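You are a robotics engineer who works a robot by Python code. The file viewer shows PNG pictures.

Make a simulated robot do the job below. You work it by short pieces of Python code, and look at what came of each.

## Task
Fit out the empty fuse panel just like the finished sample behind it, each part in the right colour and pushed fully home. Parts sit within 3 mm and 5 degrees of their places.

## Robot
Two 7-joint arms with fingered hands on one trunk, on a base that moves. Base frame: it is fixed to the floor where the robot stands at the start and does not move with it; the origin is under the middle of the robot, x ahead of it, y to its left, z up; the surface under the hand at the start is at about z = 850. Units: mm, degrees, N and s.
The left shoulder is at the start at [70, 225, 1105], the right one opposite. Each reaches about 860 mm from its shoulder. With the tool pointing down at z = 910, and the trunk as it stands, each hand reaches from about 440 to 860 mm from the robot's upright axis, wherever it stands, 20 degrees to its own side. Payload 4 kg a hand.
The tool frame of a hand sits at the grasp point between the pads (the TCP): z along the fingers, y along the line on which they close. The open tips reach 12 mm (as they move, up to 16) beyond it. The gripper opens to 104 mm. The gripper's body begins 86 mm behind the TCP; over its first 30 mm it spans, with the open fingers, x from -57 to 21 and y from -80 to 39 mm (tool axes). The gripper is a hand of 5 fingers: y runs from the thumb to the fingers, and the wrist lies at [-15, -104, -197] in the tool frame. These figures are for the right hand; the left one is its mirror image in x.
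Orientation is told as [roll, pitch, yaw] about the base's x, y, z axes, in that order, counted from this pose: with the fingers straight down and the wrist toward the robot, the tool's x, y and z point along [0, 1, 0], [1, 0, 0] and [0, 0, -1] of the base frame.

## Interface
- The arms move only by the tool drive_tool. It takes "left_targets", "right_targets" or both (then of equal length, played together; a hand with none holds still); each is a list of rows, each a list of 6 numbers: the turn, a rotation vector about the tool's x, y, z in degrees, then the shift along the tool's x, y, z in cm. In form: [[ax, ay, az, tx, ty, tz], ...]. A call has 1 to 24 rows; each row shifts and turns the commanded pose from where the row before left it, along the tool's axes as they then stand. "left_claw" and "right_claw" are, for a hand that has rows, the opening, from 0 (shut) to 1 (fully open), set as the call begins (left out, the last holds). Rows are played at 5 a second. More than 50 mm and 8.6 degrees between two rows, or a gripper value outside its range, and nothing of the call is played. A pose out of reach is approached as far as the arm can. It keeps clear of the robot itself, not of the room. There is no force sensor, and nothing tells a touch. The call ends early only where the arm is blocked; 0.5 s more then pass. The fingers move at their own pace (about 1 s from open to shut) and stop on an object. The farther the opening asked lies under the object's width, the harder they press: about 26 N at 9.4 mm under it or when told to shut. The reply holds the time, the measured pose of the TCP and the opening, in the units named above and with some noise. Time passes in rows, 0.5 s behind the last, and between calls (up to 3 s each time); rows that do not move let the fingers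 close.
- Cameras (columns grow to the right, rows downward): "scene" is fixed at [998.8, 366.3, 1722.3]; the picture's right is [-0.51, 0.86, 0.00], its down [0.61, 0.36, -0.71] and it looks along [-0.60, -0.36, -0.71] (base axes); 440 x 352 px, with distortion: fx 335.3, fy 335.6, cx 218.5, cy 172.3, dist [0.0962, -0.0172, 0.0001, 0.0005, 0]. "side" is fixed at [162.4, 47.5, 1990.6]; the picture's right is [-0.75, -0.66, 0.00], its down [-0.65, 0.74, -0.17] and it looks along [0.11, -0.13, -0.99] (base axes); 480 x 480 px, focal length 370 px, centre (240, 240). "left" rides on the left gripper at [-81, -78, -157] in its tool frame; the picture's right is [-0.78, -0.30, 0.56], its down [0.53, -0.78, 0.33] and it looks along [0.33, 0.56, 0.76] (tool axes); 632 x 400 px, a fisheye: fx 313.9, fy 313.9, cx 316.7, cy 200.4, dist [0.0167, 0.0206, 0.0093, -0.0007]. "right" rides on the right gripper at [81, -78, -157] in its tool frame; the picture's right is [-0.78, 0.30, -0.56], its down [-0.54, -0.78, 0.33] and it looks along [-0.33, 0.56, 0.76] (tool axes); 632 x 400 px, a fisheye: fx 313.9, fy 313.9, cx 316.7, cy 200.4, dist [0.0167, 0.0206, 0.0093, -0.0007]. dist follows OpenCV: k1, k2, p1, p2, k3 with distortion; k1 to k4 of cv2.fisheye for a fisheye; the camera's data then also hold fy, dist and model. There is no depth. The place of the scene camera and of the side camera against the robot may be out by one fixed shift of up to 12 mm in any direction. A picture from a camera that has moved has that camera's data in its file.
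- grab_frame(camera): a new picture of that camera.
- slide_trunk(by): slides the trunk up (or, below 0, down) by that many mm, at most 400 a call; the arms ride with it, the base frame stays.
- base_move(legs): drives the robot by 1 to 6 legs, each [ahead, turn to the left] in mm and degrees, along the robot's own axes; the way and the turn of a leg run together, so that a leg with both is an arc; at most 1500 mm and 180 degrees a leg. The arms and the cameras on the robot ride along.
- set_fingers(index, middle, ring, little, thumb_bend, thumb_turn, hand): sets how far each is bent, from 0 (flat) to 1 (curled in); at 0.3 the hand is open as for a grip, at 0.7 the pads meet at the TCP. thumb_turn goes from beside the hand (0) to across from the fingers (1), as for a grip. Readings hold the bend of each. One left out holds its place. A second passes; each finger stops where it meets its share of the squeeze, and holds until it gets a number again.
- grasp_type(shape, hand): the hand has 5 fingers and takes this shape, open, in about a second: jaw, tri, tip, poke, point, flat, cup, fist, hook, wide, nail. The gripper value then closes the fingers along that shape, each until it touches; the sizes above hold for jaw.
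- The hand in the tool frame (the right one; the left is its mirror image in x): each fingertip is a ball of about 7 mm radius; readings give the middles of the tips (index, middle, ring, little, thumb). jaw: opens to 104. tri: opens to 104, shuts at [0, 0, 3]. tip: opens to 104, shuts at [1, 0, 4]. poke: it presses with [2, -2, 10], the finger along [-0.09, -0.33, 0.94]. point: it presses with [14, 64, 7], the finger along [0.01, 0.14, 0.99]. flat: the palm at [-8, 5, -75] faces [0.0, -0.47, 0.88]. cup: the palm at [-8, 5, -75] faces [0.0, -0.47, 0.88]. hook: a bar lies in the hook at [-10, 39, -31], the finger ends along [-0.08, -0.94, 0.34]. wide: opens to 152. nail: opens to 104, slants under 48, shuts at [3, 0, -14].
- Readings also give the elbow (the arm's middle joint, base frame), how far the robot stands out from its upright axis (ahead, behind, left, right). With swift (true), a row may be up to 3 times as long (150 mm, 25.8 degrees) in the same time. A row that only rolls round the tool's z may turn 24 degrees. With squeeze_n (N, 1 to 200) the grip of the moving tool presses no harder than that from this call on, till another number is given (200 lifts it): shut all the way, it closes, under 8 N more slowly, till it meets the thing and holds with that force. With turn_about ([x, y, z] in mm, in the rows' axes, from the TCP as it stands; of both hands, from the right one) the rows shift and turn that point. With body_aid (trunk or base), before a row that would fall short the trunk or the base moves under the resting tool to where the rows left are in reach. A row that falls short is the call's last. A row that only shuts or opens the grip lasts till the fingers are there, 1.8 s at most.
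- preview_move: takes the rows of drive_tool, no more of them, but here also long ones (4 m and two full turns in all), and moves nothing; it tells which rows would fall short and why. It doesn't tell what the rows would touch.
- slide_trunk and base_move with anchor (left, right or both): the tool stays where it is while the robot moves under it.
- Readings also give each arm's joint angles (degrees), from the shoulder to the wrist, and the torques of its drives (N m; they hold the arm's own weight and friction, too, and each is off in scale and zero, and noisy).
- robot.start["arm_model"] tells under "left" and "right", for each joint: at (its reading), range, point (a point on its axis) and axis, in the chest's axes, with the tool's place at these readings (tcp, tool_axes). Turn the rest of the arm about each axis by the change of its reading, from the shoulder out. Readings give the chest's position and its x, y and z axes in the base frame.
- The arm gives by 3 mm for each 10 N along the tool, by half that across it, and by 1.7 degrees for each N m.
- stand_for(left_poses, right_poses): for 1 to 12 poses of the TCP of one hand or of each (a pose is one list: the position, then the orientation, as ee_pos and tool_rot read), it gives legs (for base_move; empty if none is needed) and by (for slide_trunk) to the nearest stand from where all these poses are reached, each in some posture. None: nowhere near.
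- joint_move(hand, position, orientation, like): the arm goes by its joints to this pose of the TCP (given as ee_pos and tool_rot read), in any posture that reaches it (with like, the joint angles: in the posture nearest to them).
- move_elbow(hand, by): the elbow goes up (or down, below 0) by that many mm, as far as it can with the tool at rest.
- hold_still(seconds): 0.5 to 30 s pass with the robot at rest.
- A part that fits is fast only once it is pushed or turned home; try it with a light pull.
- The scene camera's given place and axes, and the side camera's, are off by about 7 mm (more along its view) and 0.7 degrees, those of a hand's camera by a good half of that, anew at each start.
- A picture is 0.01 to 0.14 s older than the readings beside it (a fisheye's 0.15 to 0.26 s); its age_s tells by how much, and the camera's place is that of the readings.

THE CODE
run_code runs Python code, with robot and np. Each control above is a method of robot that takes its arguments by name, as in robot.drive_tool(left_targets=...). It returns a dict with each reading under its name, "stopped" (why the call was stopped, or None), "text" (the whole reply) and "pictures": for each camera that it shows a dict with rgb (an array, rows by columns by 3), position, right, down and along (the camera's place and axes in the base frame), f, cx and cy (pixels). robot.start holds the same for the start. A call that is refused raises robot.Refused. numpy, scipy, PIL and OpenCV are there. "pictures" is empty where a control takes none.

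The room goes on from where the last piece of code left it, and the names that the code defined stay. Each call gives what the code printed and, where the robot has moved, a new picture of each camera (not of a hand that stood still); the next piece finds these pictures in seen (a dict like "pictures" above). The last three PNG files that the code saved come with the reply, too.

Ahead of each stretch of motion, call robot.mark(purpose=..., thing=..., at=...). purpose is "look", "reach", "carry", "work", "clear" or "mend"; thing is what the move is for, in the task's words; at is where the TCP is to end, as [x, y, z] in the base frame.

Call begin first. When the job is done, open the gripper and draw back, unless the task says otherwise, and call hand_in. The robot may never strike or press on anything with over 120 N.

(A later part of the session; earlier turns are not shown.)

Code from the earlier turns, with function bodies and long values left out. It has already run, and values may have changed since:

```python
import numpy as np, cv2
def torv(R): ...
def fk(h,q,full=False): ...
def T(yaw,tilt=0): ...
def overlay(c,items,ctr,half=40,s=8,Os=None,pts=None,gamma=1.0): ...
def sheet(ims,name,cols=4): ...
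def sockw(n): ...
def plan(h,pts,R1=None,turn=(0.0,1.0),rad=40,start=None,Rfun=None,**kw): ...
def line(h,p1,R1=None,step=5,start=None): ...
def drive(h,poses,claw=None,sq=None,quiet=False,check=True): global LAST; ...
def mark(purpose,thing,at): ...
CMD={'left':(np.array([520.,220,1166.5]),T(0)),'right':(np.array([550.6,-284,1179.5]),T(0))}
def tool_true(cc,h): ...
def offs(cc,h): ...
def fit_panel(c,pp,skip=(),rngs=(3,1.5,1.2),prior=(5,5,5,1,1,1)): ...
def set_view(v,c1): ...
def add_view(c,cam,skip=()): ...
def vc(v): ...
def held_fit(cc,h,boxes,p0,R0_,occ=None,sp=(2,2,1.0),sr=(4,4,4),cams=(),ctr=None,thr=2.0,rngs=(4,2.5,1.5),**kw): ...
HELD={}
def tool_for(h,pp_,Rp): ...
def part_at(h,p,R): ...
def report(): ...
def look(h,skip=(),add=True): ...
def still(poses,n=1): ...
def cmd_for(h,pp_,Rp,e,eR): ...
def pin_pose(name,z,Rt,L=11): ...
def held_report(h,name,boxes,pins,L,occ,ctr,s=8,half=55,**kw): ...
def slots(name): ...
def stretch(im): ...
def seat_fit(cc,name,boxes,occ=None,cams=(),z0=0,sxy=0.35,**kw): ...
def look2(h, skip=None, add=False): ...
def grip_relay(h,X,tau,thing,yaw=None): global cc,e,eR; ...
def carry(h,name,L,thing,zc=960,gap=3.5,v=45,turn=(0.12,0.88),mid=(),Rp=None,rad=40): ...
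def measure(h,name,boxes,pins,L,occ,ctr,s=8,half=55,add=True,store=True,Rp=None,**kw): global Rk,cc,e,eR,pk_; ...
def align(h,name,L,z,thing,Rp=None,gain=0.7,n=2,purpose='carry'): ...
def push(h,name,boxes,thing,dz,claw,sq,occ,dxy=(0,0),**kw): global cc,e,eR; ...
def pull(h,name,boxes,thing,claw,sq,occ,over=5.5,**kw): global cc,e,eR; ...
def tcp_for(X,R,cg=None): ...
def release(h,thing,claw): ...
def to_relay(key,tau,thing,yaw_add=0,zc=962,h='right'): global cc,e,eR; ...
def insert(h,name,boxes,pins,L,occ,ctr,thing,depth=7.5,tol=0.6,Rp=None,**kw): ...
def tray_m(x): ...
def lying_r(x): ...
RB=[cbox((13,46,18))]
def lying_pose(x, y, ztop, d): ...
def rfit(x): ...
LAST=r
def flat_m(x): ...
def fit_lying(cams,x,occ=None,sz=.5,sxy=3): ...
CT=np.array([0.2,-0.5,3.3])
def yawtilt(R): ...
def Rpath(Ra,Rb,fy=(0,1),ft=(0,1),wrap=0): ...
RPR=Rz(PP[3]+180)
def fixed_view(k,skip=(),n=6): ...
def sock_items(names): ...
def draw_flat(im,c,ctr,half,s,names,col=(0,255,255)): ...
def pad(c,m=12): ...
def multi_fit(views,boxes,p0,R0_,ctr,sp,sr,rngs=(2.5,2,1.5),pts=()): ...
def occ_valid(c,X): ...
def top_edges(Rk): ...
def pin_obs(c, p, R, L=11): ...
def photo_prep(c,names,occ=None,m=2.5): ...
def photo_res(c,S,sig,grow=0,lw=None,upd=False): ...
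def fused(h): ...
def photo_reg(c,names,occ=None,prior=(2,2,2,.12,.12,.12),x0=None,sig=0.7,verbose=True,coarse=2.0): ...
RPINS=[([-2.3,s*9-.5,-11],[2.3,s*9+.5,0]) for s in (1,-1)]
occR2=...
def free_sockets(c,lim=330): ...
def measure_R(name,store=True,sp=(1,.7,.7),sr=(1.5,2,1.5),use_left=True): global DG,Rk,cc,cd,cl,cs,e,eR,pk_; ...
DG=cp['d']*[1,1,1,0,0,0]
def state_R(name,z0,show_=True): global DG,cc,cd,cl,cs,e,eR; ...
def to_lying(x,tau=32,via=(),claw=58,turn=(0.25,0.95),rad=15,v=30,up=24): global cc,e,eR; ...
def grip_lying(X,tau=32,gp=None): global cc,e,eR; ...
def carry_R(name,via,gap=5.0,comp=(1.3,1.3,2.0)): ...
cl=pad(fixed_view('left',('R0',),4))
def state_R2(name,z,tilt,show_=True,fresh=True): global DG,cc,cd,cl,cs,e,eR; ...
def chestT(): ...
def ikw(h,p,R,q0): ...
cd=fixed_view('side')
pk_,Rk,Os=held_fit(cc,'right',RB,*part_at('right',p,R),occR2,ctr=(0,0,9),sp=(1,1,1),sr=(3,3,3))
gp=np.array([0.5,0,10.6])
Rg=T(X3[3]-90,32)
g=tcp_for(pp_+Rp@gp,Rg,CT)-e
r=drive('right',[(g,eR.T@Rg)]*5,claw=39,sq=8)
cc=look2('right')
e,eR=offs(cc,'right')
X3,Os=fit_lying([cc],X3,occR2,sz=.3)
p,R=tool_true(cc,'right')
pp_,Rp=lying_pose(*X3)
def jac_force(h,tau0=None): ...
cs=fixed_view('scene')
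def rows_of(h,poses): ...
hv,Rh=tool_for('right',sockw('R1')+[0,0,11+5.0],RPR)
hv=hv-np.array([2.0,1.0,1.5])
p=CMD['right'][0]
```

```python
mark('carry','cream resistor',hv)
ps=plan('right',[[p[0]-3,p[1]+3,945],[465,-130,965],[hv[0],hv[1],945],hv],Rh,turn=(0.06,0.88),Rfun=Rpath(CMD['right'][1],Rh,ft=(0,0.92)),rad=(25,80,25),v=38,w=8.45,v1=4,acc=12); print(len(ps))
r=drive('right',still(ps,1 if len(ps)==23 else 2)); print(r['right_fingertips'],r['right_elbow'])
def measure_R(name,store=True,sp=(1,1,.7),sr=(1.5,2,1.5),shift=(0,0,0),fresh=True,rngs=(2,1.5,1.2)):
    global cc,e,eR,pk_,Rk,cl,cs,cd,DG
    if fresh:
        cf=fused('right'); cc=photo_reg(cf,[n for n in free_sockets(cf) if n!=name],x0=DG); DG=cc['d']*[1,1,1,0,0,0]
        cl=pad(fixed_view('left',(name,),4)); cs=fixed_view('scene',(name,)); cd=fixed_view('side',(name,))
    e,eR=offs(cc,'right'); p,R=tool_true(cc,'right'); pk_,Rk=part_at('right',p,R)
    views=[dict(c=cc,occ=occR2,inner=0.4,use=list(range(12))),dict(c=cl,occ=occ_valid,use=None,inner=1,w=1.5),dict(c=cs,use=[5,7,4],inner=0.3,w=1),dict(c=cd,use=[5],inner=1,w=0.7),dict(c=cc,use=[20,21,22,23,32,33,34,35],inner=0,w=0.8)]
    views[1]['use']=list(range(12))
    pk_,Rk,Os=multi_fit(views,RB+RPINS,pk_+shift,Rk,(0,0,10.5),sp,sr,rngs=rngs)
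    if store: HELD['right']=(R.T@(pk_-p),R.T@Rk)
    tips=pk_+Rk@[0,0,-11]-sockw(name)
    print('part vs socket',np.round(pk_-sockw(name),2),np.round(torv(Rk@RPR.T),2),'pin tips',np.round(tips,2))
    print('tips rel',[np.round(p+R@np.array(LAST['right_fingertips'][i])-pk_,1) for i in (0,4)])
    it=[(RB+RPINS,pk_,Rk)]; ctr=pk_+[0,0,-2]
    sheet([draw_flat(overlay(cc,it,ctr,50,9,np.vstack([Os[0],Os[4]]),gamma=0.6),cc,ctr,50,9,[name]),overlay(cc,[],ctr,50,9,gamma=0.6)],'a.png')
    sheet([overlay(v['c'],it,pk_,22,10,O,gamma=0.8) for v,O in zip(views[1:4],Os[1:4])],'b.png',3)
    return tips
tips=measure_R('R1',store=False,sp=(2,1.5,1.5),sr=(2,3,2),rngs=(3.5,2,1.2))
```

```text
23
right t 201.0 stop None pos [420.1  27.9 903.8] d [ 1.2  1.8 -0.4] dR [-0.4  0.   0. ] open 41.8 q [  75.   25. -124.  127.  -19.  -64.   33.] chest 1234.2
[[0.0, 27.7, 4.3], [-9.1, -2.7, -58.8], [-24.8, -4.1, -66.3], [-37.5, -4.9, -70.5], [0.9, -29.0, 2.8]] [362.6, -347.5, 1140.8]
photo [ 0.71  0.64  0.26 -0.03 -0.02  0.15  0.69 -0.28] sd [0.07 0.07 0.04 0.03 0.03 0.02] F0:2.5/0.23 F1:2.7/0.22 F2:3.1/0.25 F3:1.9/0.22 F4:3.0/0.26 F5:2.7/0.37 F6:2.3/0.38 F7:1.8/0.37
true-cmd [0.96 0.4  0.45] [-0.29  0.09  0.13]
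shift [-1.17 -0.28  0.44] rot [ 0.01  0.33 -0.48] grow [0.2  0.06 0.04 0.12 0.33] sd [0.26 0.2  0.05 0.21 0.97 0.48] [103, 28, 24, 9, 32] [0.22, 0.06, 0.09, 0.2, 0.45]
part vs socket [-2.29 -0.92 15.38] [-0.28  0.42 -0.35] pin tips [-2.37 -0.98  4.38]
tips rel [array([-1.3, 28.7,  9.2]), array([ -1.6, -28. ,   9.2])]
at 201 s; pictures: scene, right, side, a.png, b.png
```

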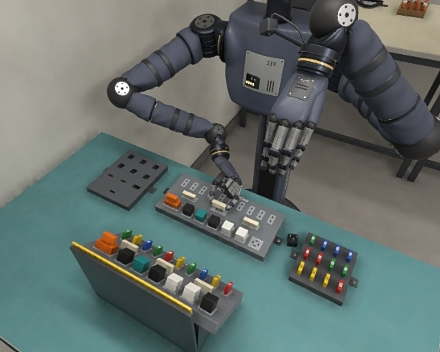

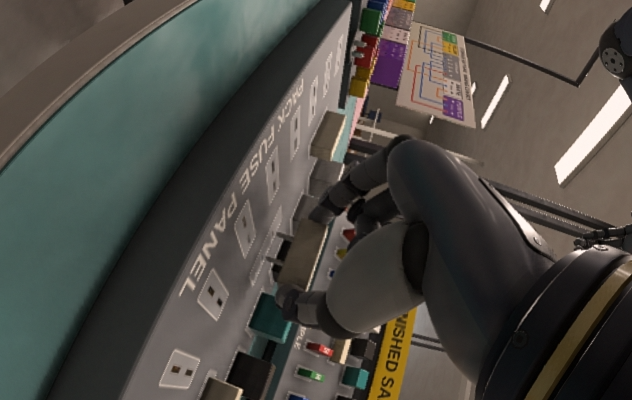

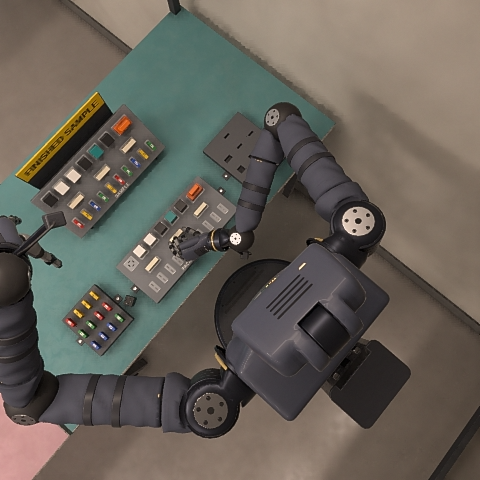

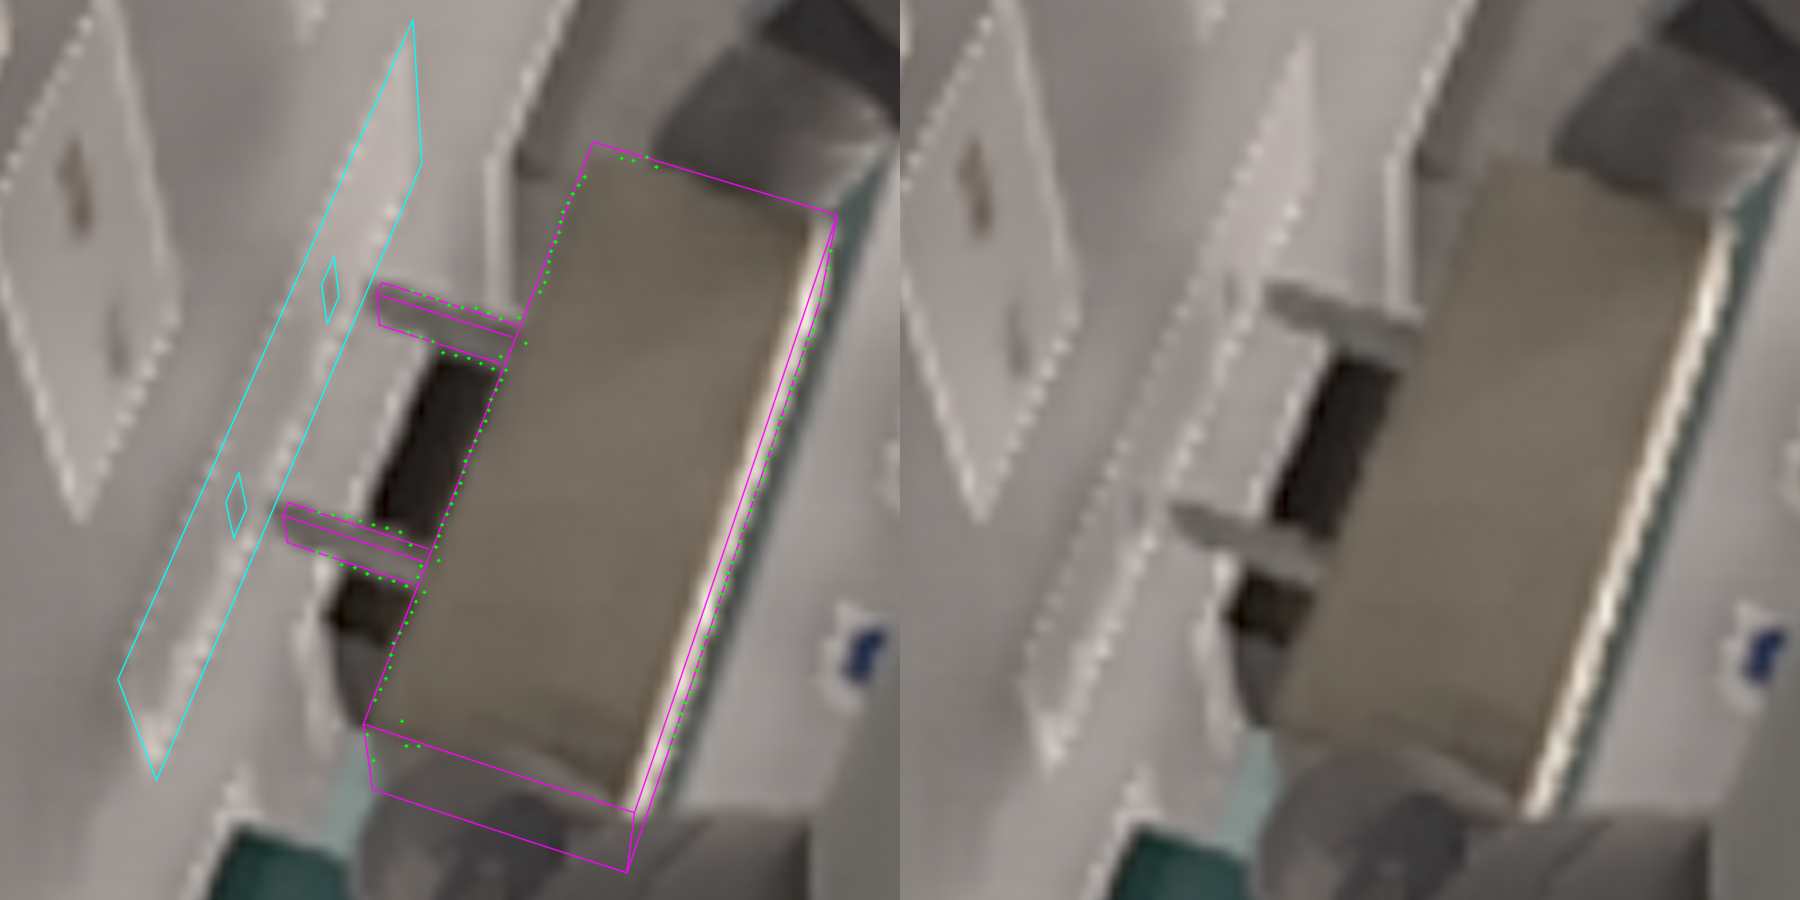

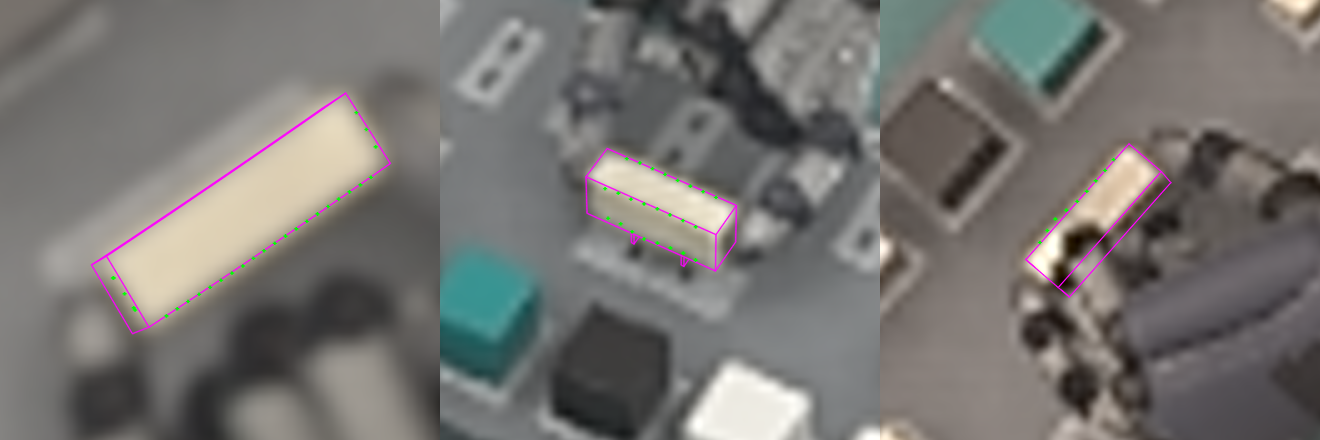

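```python
p,R=tool_true(cc,'right'); HELD['right']=(R.T@(pk_-p),R.T@Rk)
g,Rg=align('right','R1',11,1.6,'cream resistor',Rp=RPR)
print(g-CMD['right'][0])
r=drive('right',still(line('right',g,Rg,step=4),2))
tips=measure_R('R1',sp=(.7,.7,.7))
```

```text
[ 2.25057787  0.88297313 -2.80317713]
right t 201.6 stop None pos [422.8  27.6 901.8] d [1.7 0.7 0.4] dR [-0.3 -0.2 -0.2] open 41.9 q [  74.   25. -124.  126.  -20.  -64.   33.] chest 1234.2
photo [ 1.35  1.01  0.78  0.01 -0.09  0.03  0.65 -0.28] sd [0.07 0.07 0.04 0.03 0.02 0.02] F0:2.5/0.22 F1:3.1/0.22 F2:2.9/0.23 F3:1.8/0.25 F4:3.3/0.28 F5:2.8/0.36 F6:2.5/0.39 F7:2.2/0.35
true-cmd [2.08 0.29 1.12] [-0.28 -0.07 -0.17]
shift [ 0.43  0.23 -0.17] rot [ 0.36 -0.99  0.11] grow [ 0.25  0.32 -0.04  0.11  0.36] sd [0.09 0.11 0.04 0.19 0.82 0.38] [103, 45, 22, 9, 32] [0.27, 0.35, 0.09, 0.14, 0.45]
part vs socket [ 1.78  0.18 13.12] [ 0.29 -1.02 -0.29] pin tips [1.98 0.24 2.12]
tips rel [array([-2. , 28.4,  9.4]), array([ -2.5, -28. ,   8.9])]
at 202 s; pictures: scene, right, side, a.png, b.png
```

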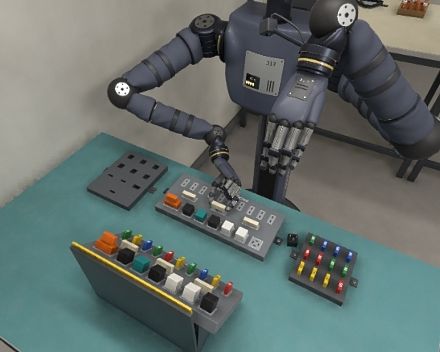

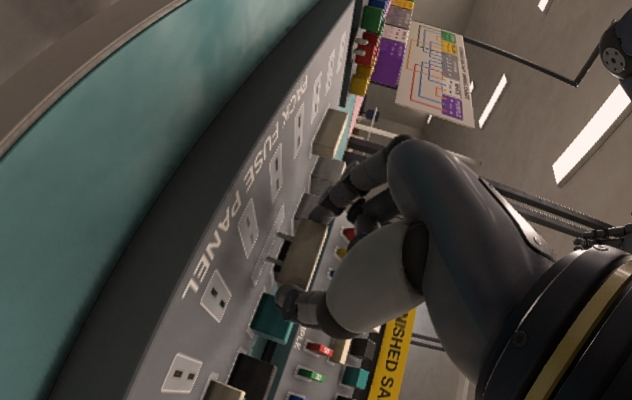

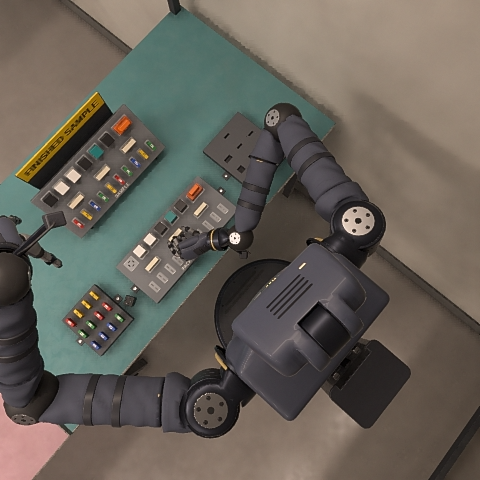

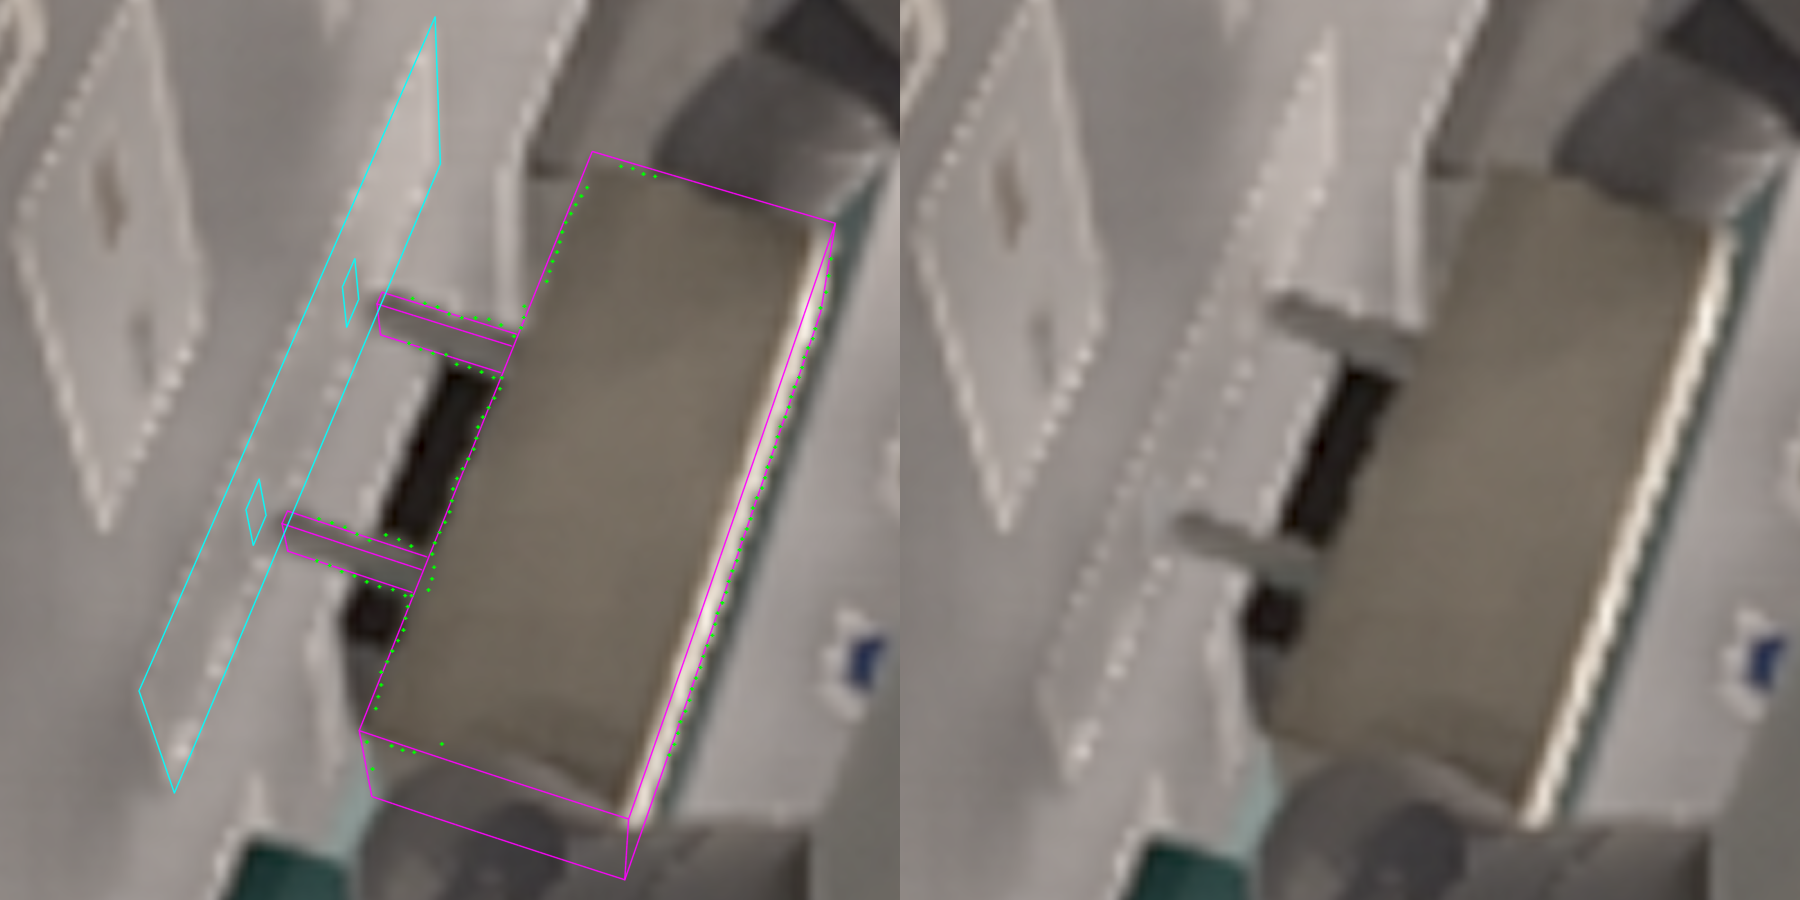

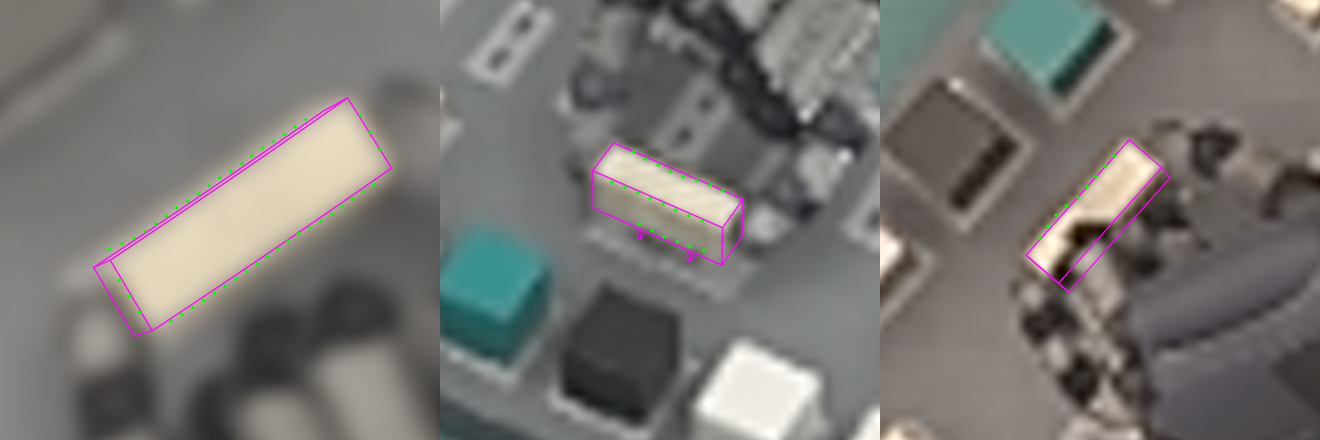

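```python
g,Rg=align('right','R1',11,1.2,'cream resistor',Rp=RPR,gain=0.5)
g=g+[0.35,0,0]
print(g-CMD['right'][0])
r=drive('right',still([(g,Rg)],2))
tips=measure_R('R1',sp=(.5,.5,.5),sr=(1,1,1))
```

```text
[-1.4298371  -0.1912739  -0.87394443]
right t 202.4 stop None pos [421.2  27.6 901.5] d [1.5 0.8 0.9] dR [ 0.1  0.1 -0.3] open 41.9 q [  74.   25. -123.  126.  -19.  -63.   33.] chest 1234.2
photo [ 0.07  0.26  0.69  0.04 -0.05  0.03  0.65 -0.27] sd [0.07 0.07 0.04 0.03 0.03 0.02] F0:2.3/0.20 F1:2.5/0.22 F2:3.1/0.24 F3:2.1/0.24 F4:3.1/0.26 F5:2.8/0.38 F6:2.5/0.38 F7:1.9/0.36
true-cmd [1.46 0.46 1.04] [ 0.06  0.14 -0.26]
shift [-0.61 -0.1  -0.01] rot [ 0.15 -0.08 -0.16] grow [ 0.28  0.08 -0.03  0.15  0.35] sd [0.09 0.11 0.04 0.2  0.7  0.36] [100, 46, 23, 9, 30] [0.31, 0.08, 0.08, 0.25, 0.48]
part vs socket [-1.01  0.14 12.09] [ 0.64 -0.38 -0.41] pin tips [-0.94  0.26  1.09]
tips rel [array([-1.3, 28.4,  9.5]), array([ -1.8, -28. ,   8.9])]
at 202 s; pictures: scene, side, a.png, b.png
```

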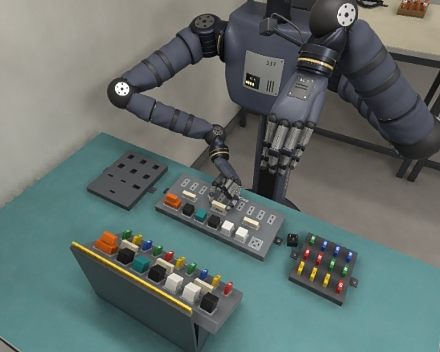

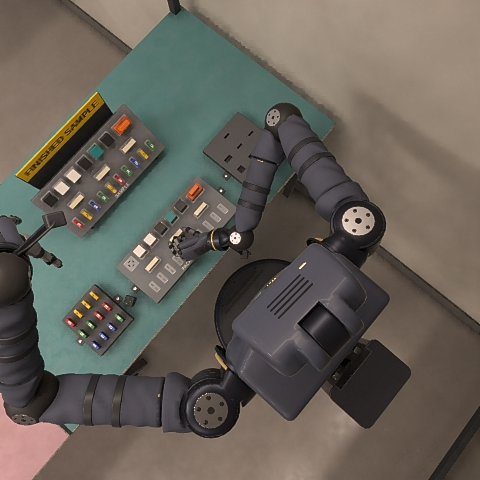

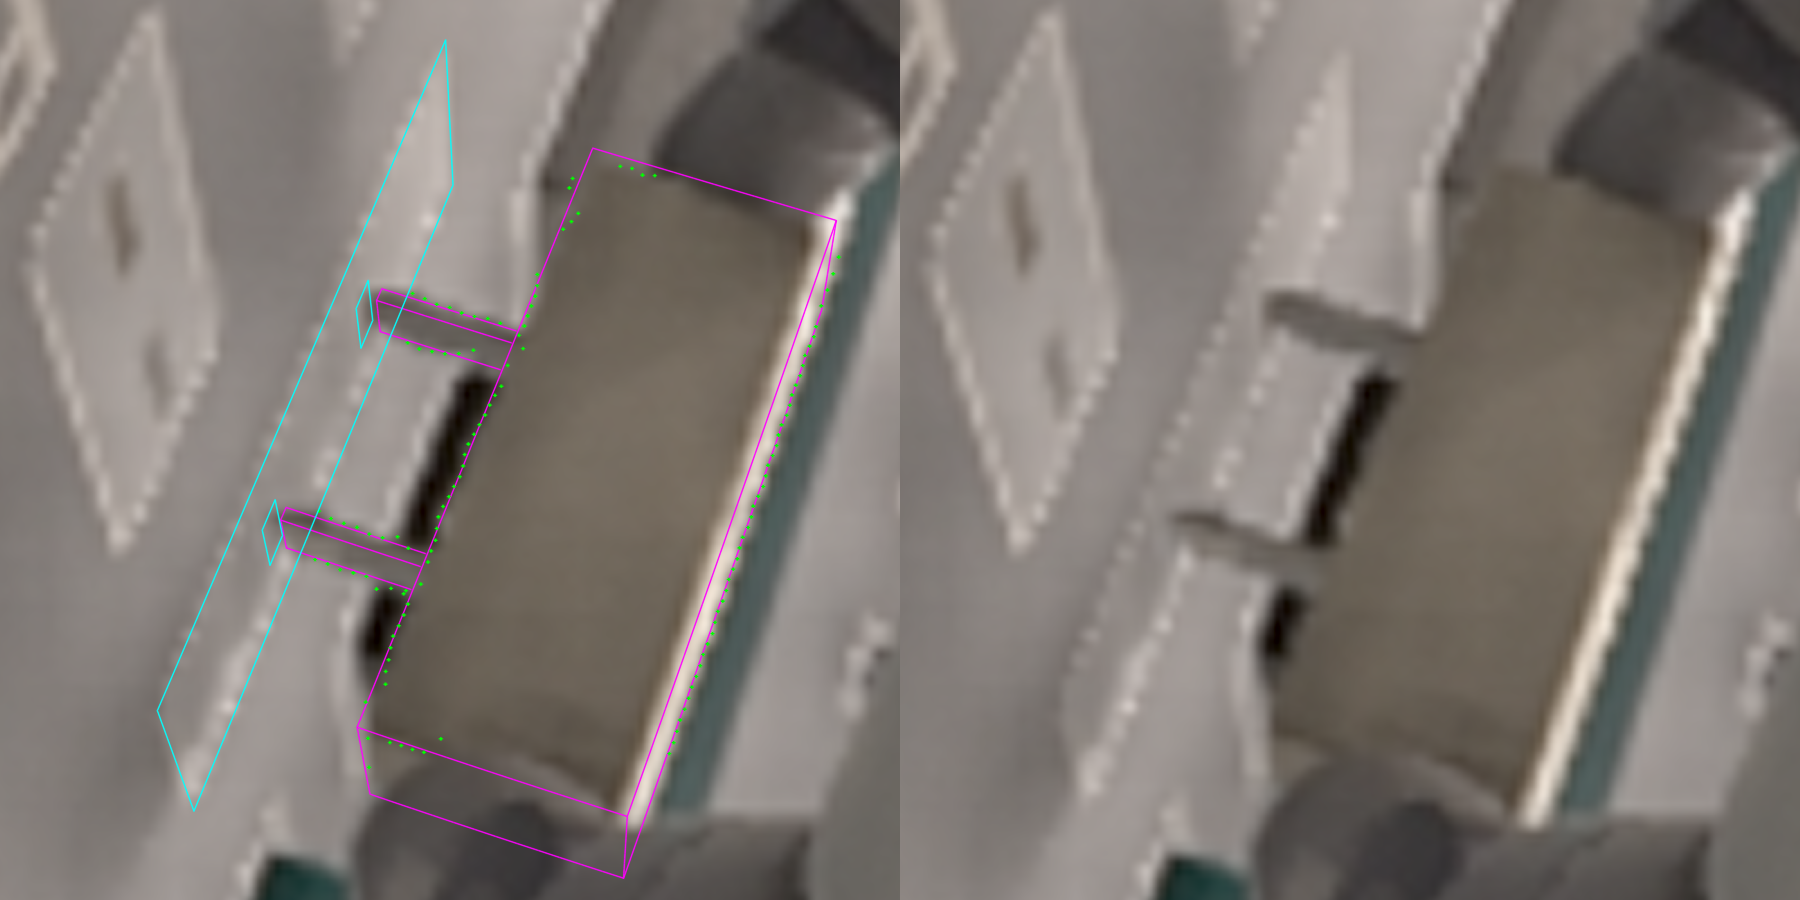

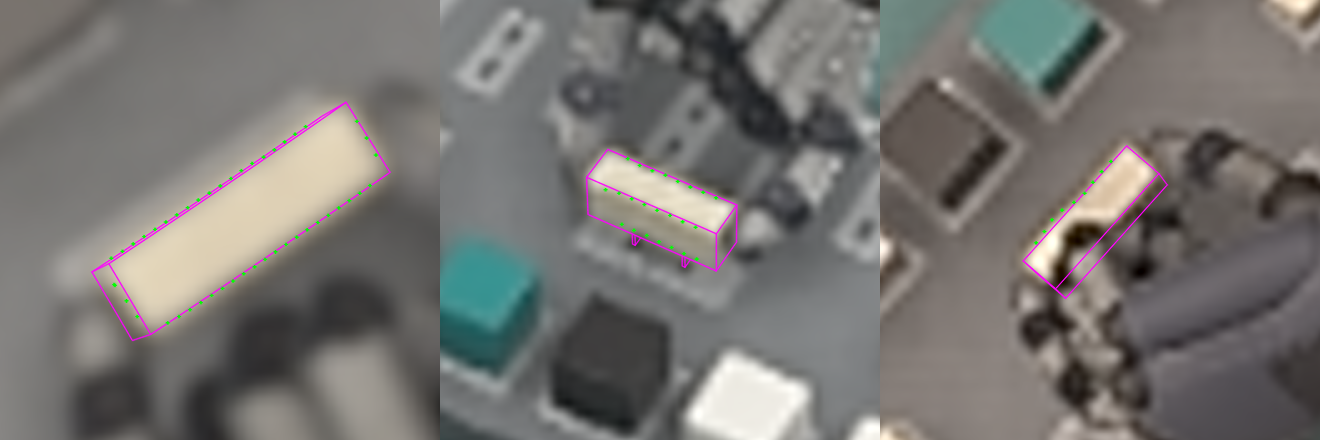

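```python
p_,R_=CMD['right']; g=p_+[0.75,-0.15,-6.2]; mark('work','cream resistor',g)
first=(np.r_[g[:2],p_[2]-0.4],R_)
r=drive('right',still([first]+line('right',g,R_,step=2.2,start=first),1))
print(r['right_joint torques'])
X=state_R2('R1',8,-2)
```

```text
right t 203.6 stop None pos [420.8  27.  896. ] d [0.3 0.4 1.6] dR [ 0.1 -0.1 -0.2] open 41.9 q [  74.   25. -124.  126.  -20.  -63.   34.] chest 1237.1
[9.79, -0.64, 3.62, 2.19, -0.27, -0.1, -0.01]
true-cmd [1.35 0.92 2.75] [ 0.13  0.03 -0.27]
shift [-0.45 -0.02 -0.45] rot [-0.45  2.48  0.5 ] grow [-0.31  0.24  0.22  0.07] sd [0.44 0.2  0.05 0.23 1.05 0.53] [92, 26, 16, 9] [0.37, 0.25, 0.2, 0.08]
part vs socket [-0.38  0.04  7.55] [-0.44  0.48  0.51]
tips rel [array([-1.3, 28.9,  9.6]), array([ -0.8, -27.7,  10. ])]
at 204 s; pictures: scene, right, side, a.png, b.png
```

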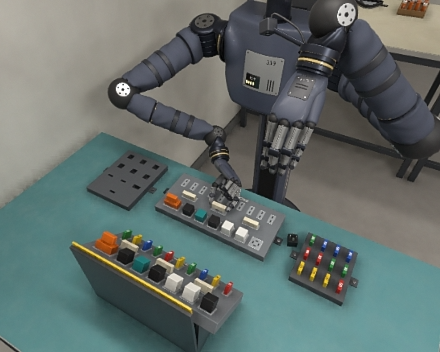

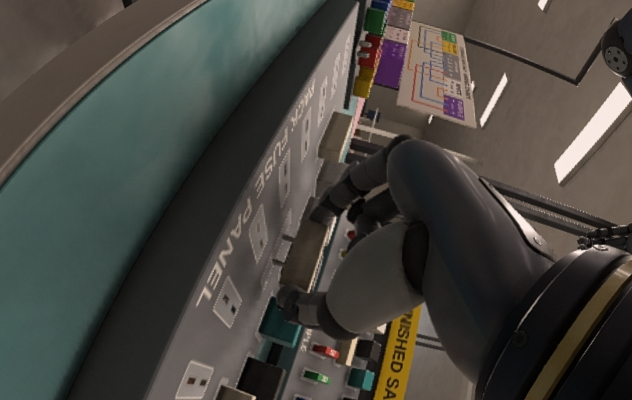

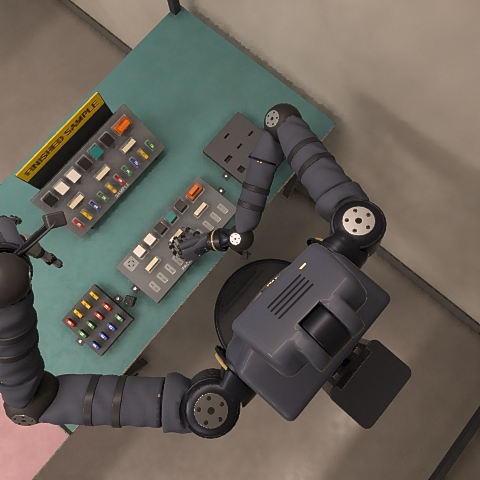

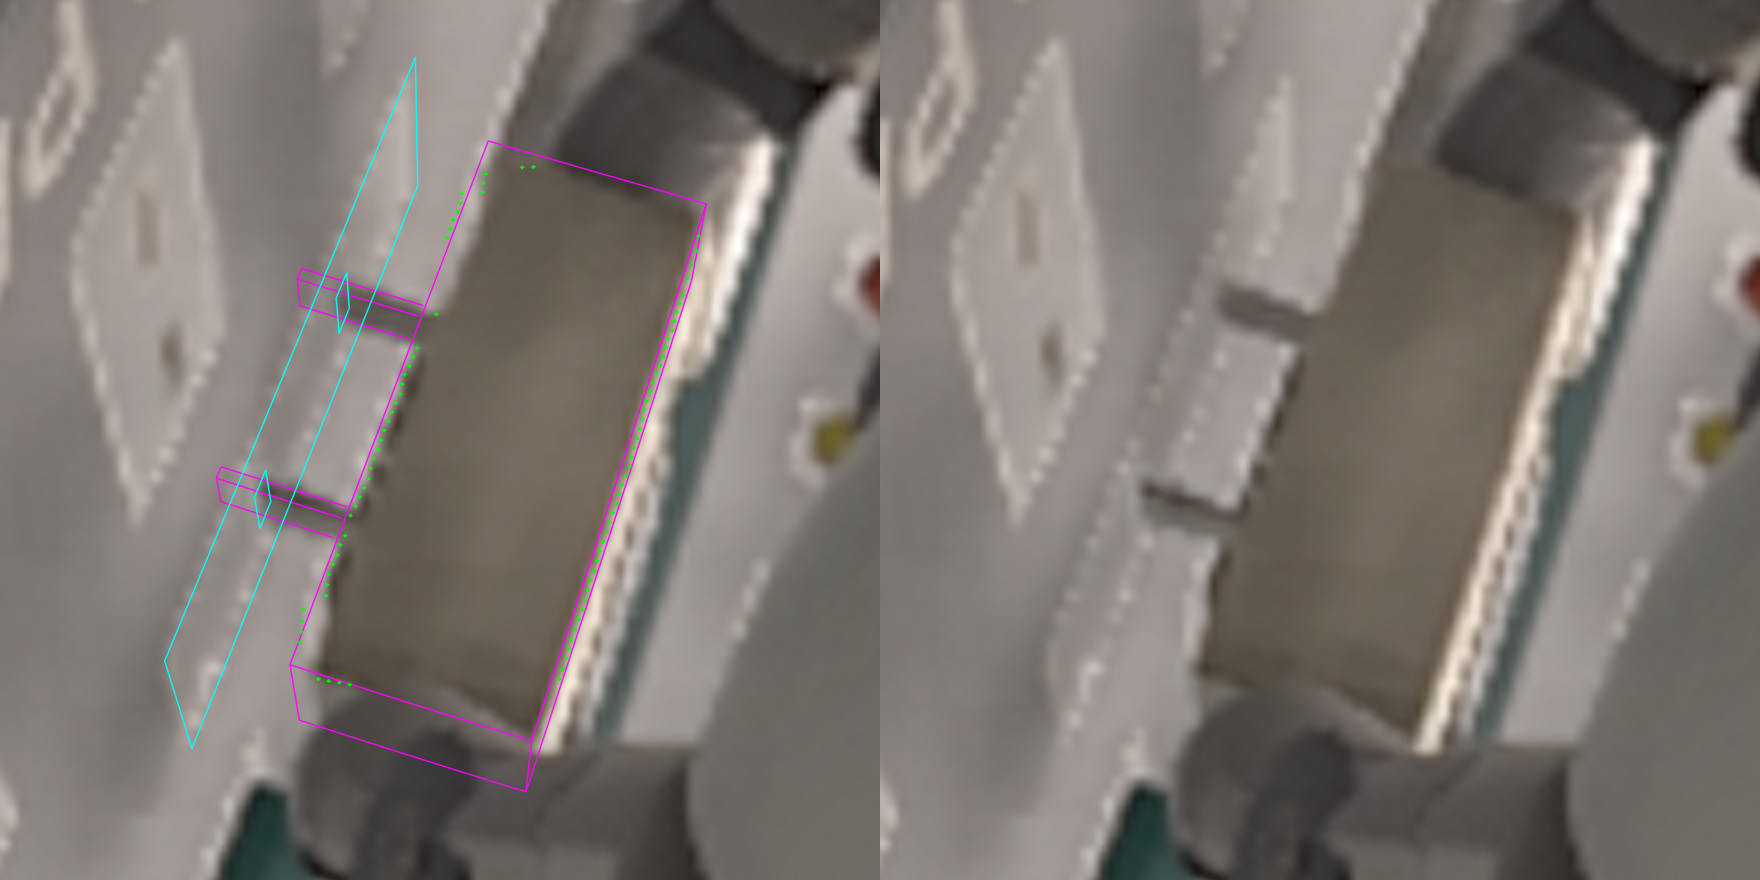

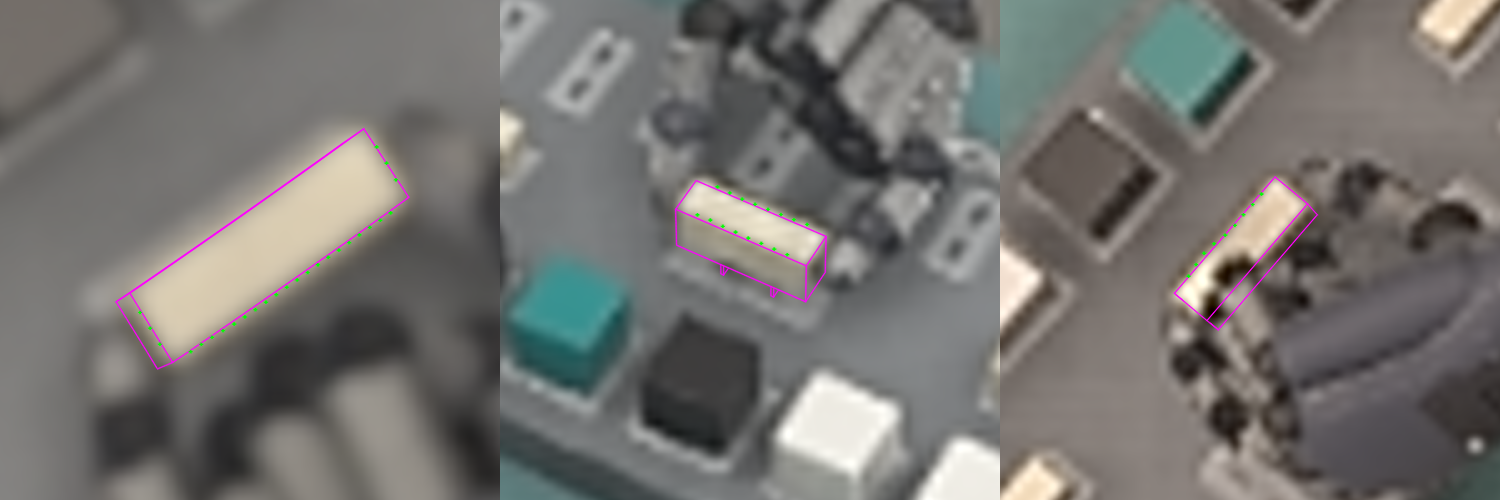

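```python
X=state_R2('R1',9.2,-3.5,fresh=False)
assert X[0][2]<10.2
g=CMD['right'][0]+[1.5,0,-6.5]; mark('work','cream resistor',g)
r=drive('right',still(line('right',g,step=2.3),1),claw=37,sq=13); print(r['right_joint torques'])
X=state_R2('R1',5.5,-2.5)
```

```text
shift [ 0.76  0.22 -0.8 ] rot [0.56 0.38 0.39] grow [0.32 0.01 0.13 0.09] sd [0.37 0.22 0.05 0.25 1.13 0.42] [99, 46, 16, 9] [0.47, 0.08, 0.09, 0.11]
part vs socket [0.26 0.13 8.39] [ 0.57 -3.12  0.38]
tips rel [array([-1.9, 28.8,  8.8]), array([ -1.5, -27.7,   9.1])]
right t 204.8 stop None pos [422.   27.3 891.2] d [0.  0.7 3.3] dR [ 0.3 -0.3 -0.3] open 41.2 q [  73.   25. -124.  125.  -21.  -63.   34.] chest 1235.1
[8.97, -0.03, 2.7, 0.97, 0.55, 0.25, 0.15]
true-cmd [0.05 1.01 4.53] [ 0.21 -0.13 -0.22]
shift [ 0.35  0.17 -0.07] rot [-0.    2.38  0.66] grow [0.22 0.07 0.09 0.08] sd [0.4  0.23 0.04 0.18 1.01 0.52] [99, 27, 16, 9] [0.23, 0.06, 0.07, 0.15]
part vs socket [0.34 0.17 5.43] [ 0.01 -0.12  0.66]
tips rel [array([-2.2, 28.4,  8.9]), array([ -1.3, -27.7,   7.3])]
at 205 s; pictures: scene, right, side, a.png, b.png
```

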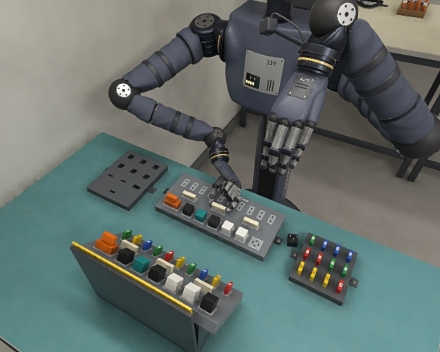

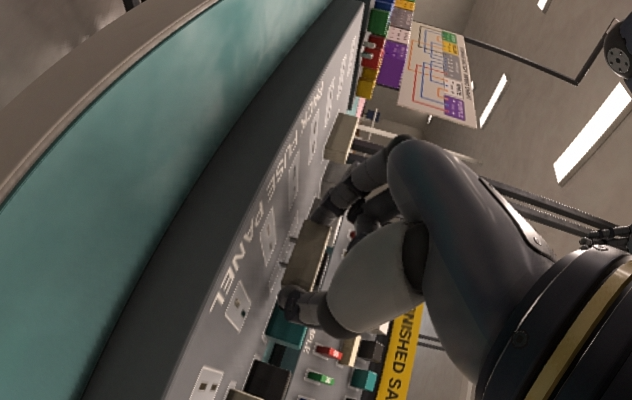

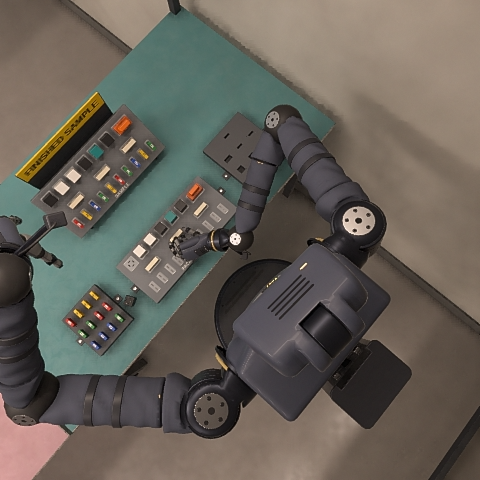

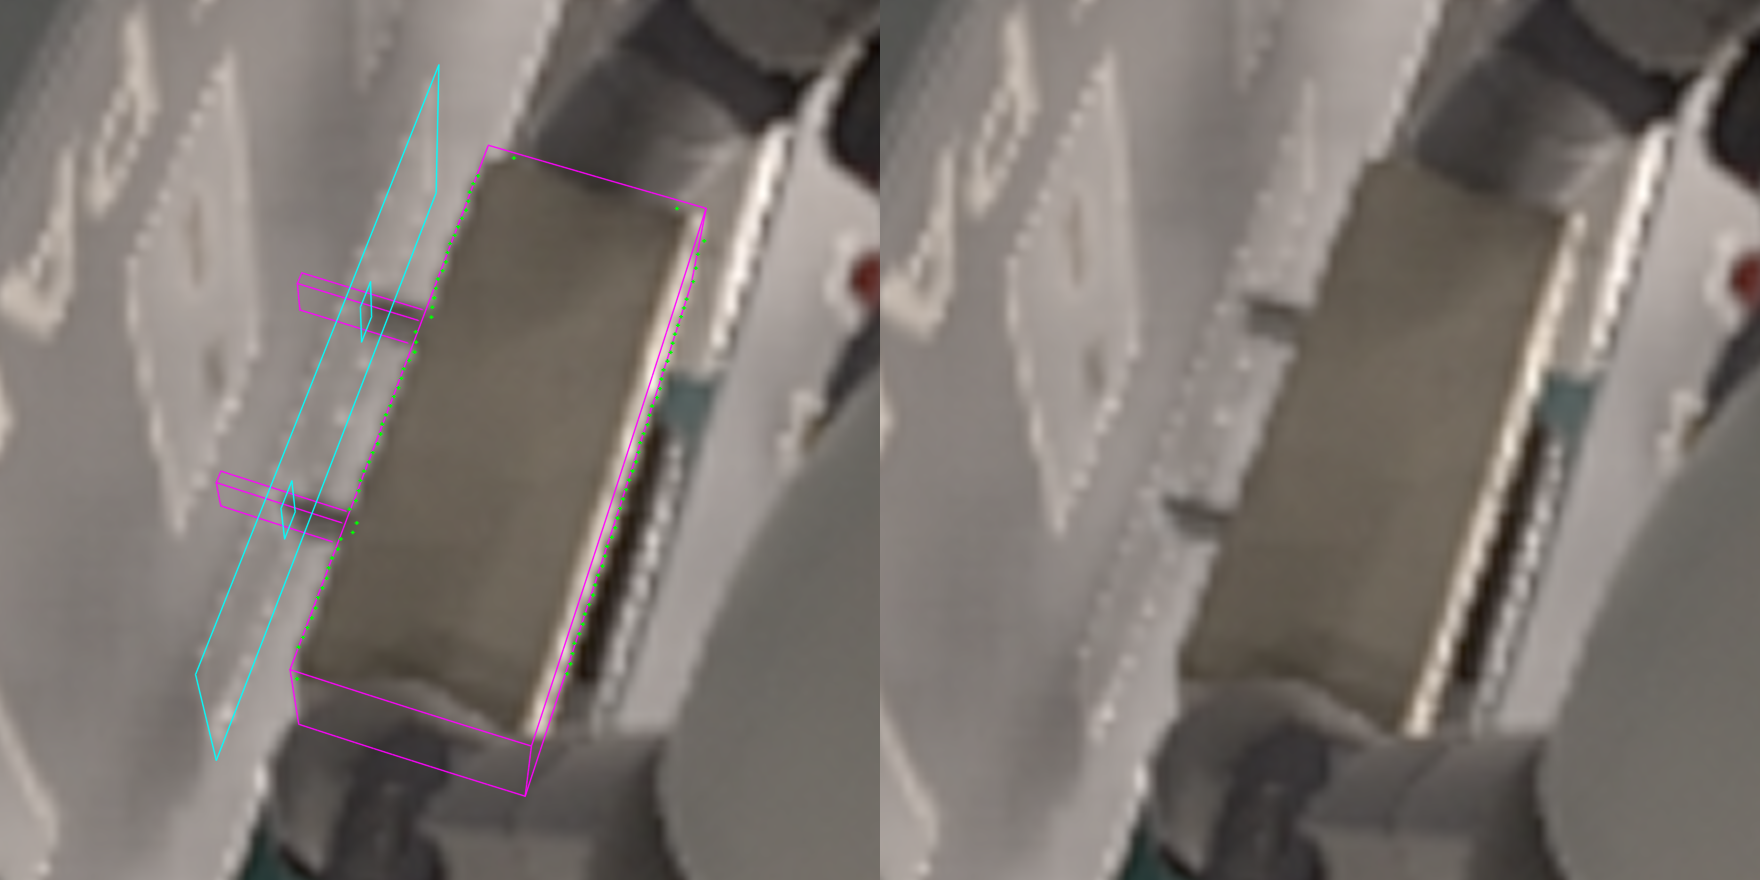

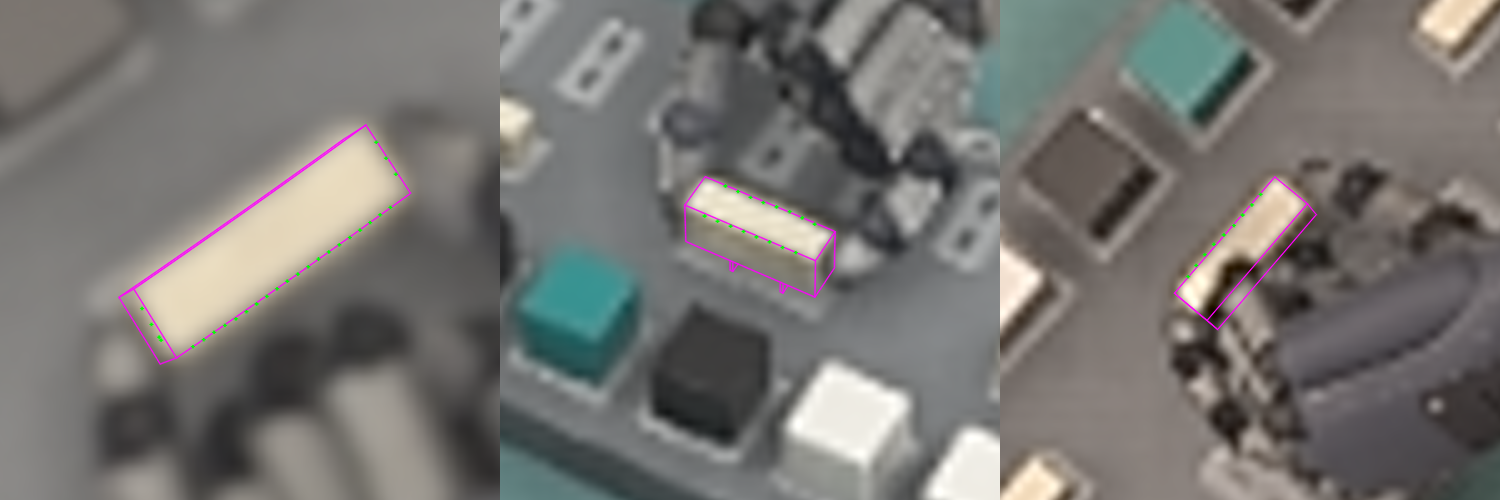

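```python
p_,R_=CMD['right']; g=p_+[0,0,8.0]; mark('work','cream resistor',g)
drive('right',[(p_+[-0.3,0,3],R_),(p_+[-0.3,0,5],R_),(g,R_)],claw=48,quiet=True)
g2=g+[1.3,0,-17.5]; mark('work','cream resistor',g2)
r=drive('right',[(g,R_)]*3+still(line('right',g2,step=3,start=(g,R_)),1),claw=33,sq=21); print(r['right_joint torques'])
X=state_R2('R1',0.5,-1)
```

```text
right t 208.7 stop None pos [420.4  28.3 884.6] d [-2.9  1.7  6.2] dR [ 0.6 -0.5 -0.5] open 38.9 q [  72.   25. -124.  124.  -22.  -62.   34.] chest 1235.7
[5.43, -0.05, 0.66, 0.23, 1.55, 0.81, 0.28]
true-cmd [-0.79  1.17  9.01] [ 0.45 -0.47 -0.37]
shift [ 0.47  0.2  -0.56] rot [0.16 0.49 1.55] grow [0.09 0.22 0.13 0.04] sd [0.18 0.16 0.03 0.17 1.   0.41] [104, 43, 16, 9] [0.11, 0.23, 0.08, 0.05]
part vs socket [ 0.46  0.2  -0.06] [ 0.17 -0.51  1.55]
tips rel [array([-1.6, 27.6,  8.7]), array([  0.4, -26.6,  12.3])]
at 209 s; pictures: scene, right, side, a.png, b.png
```

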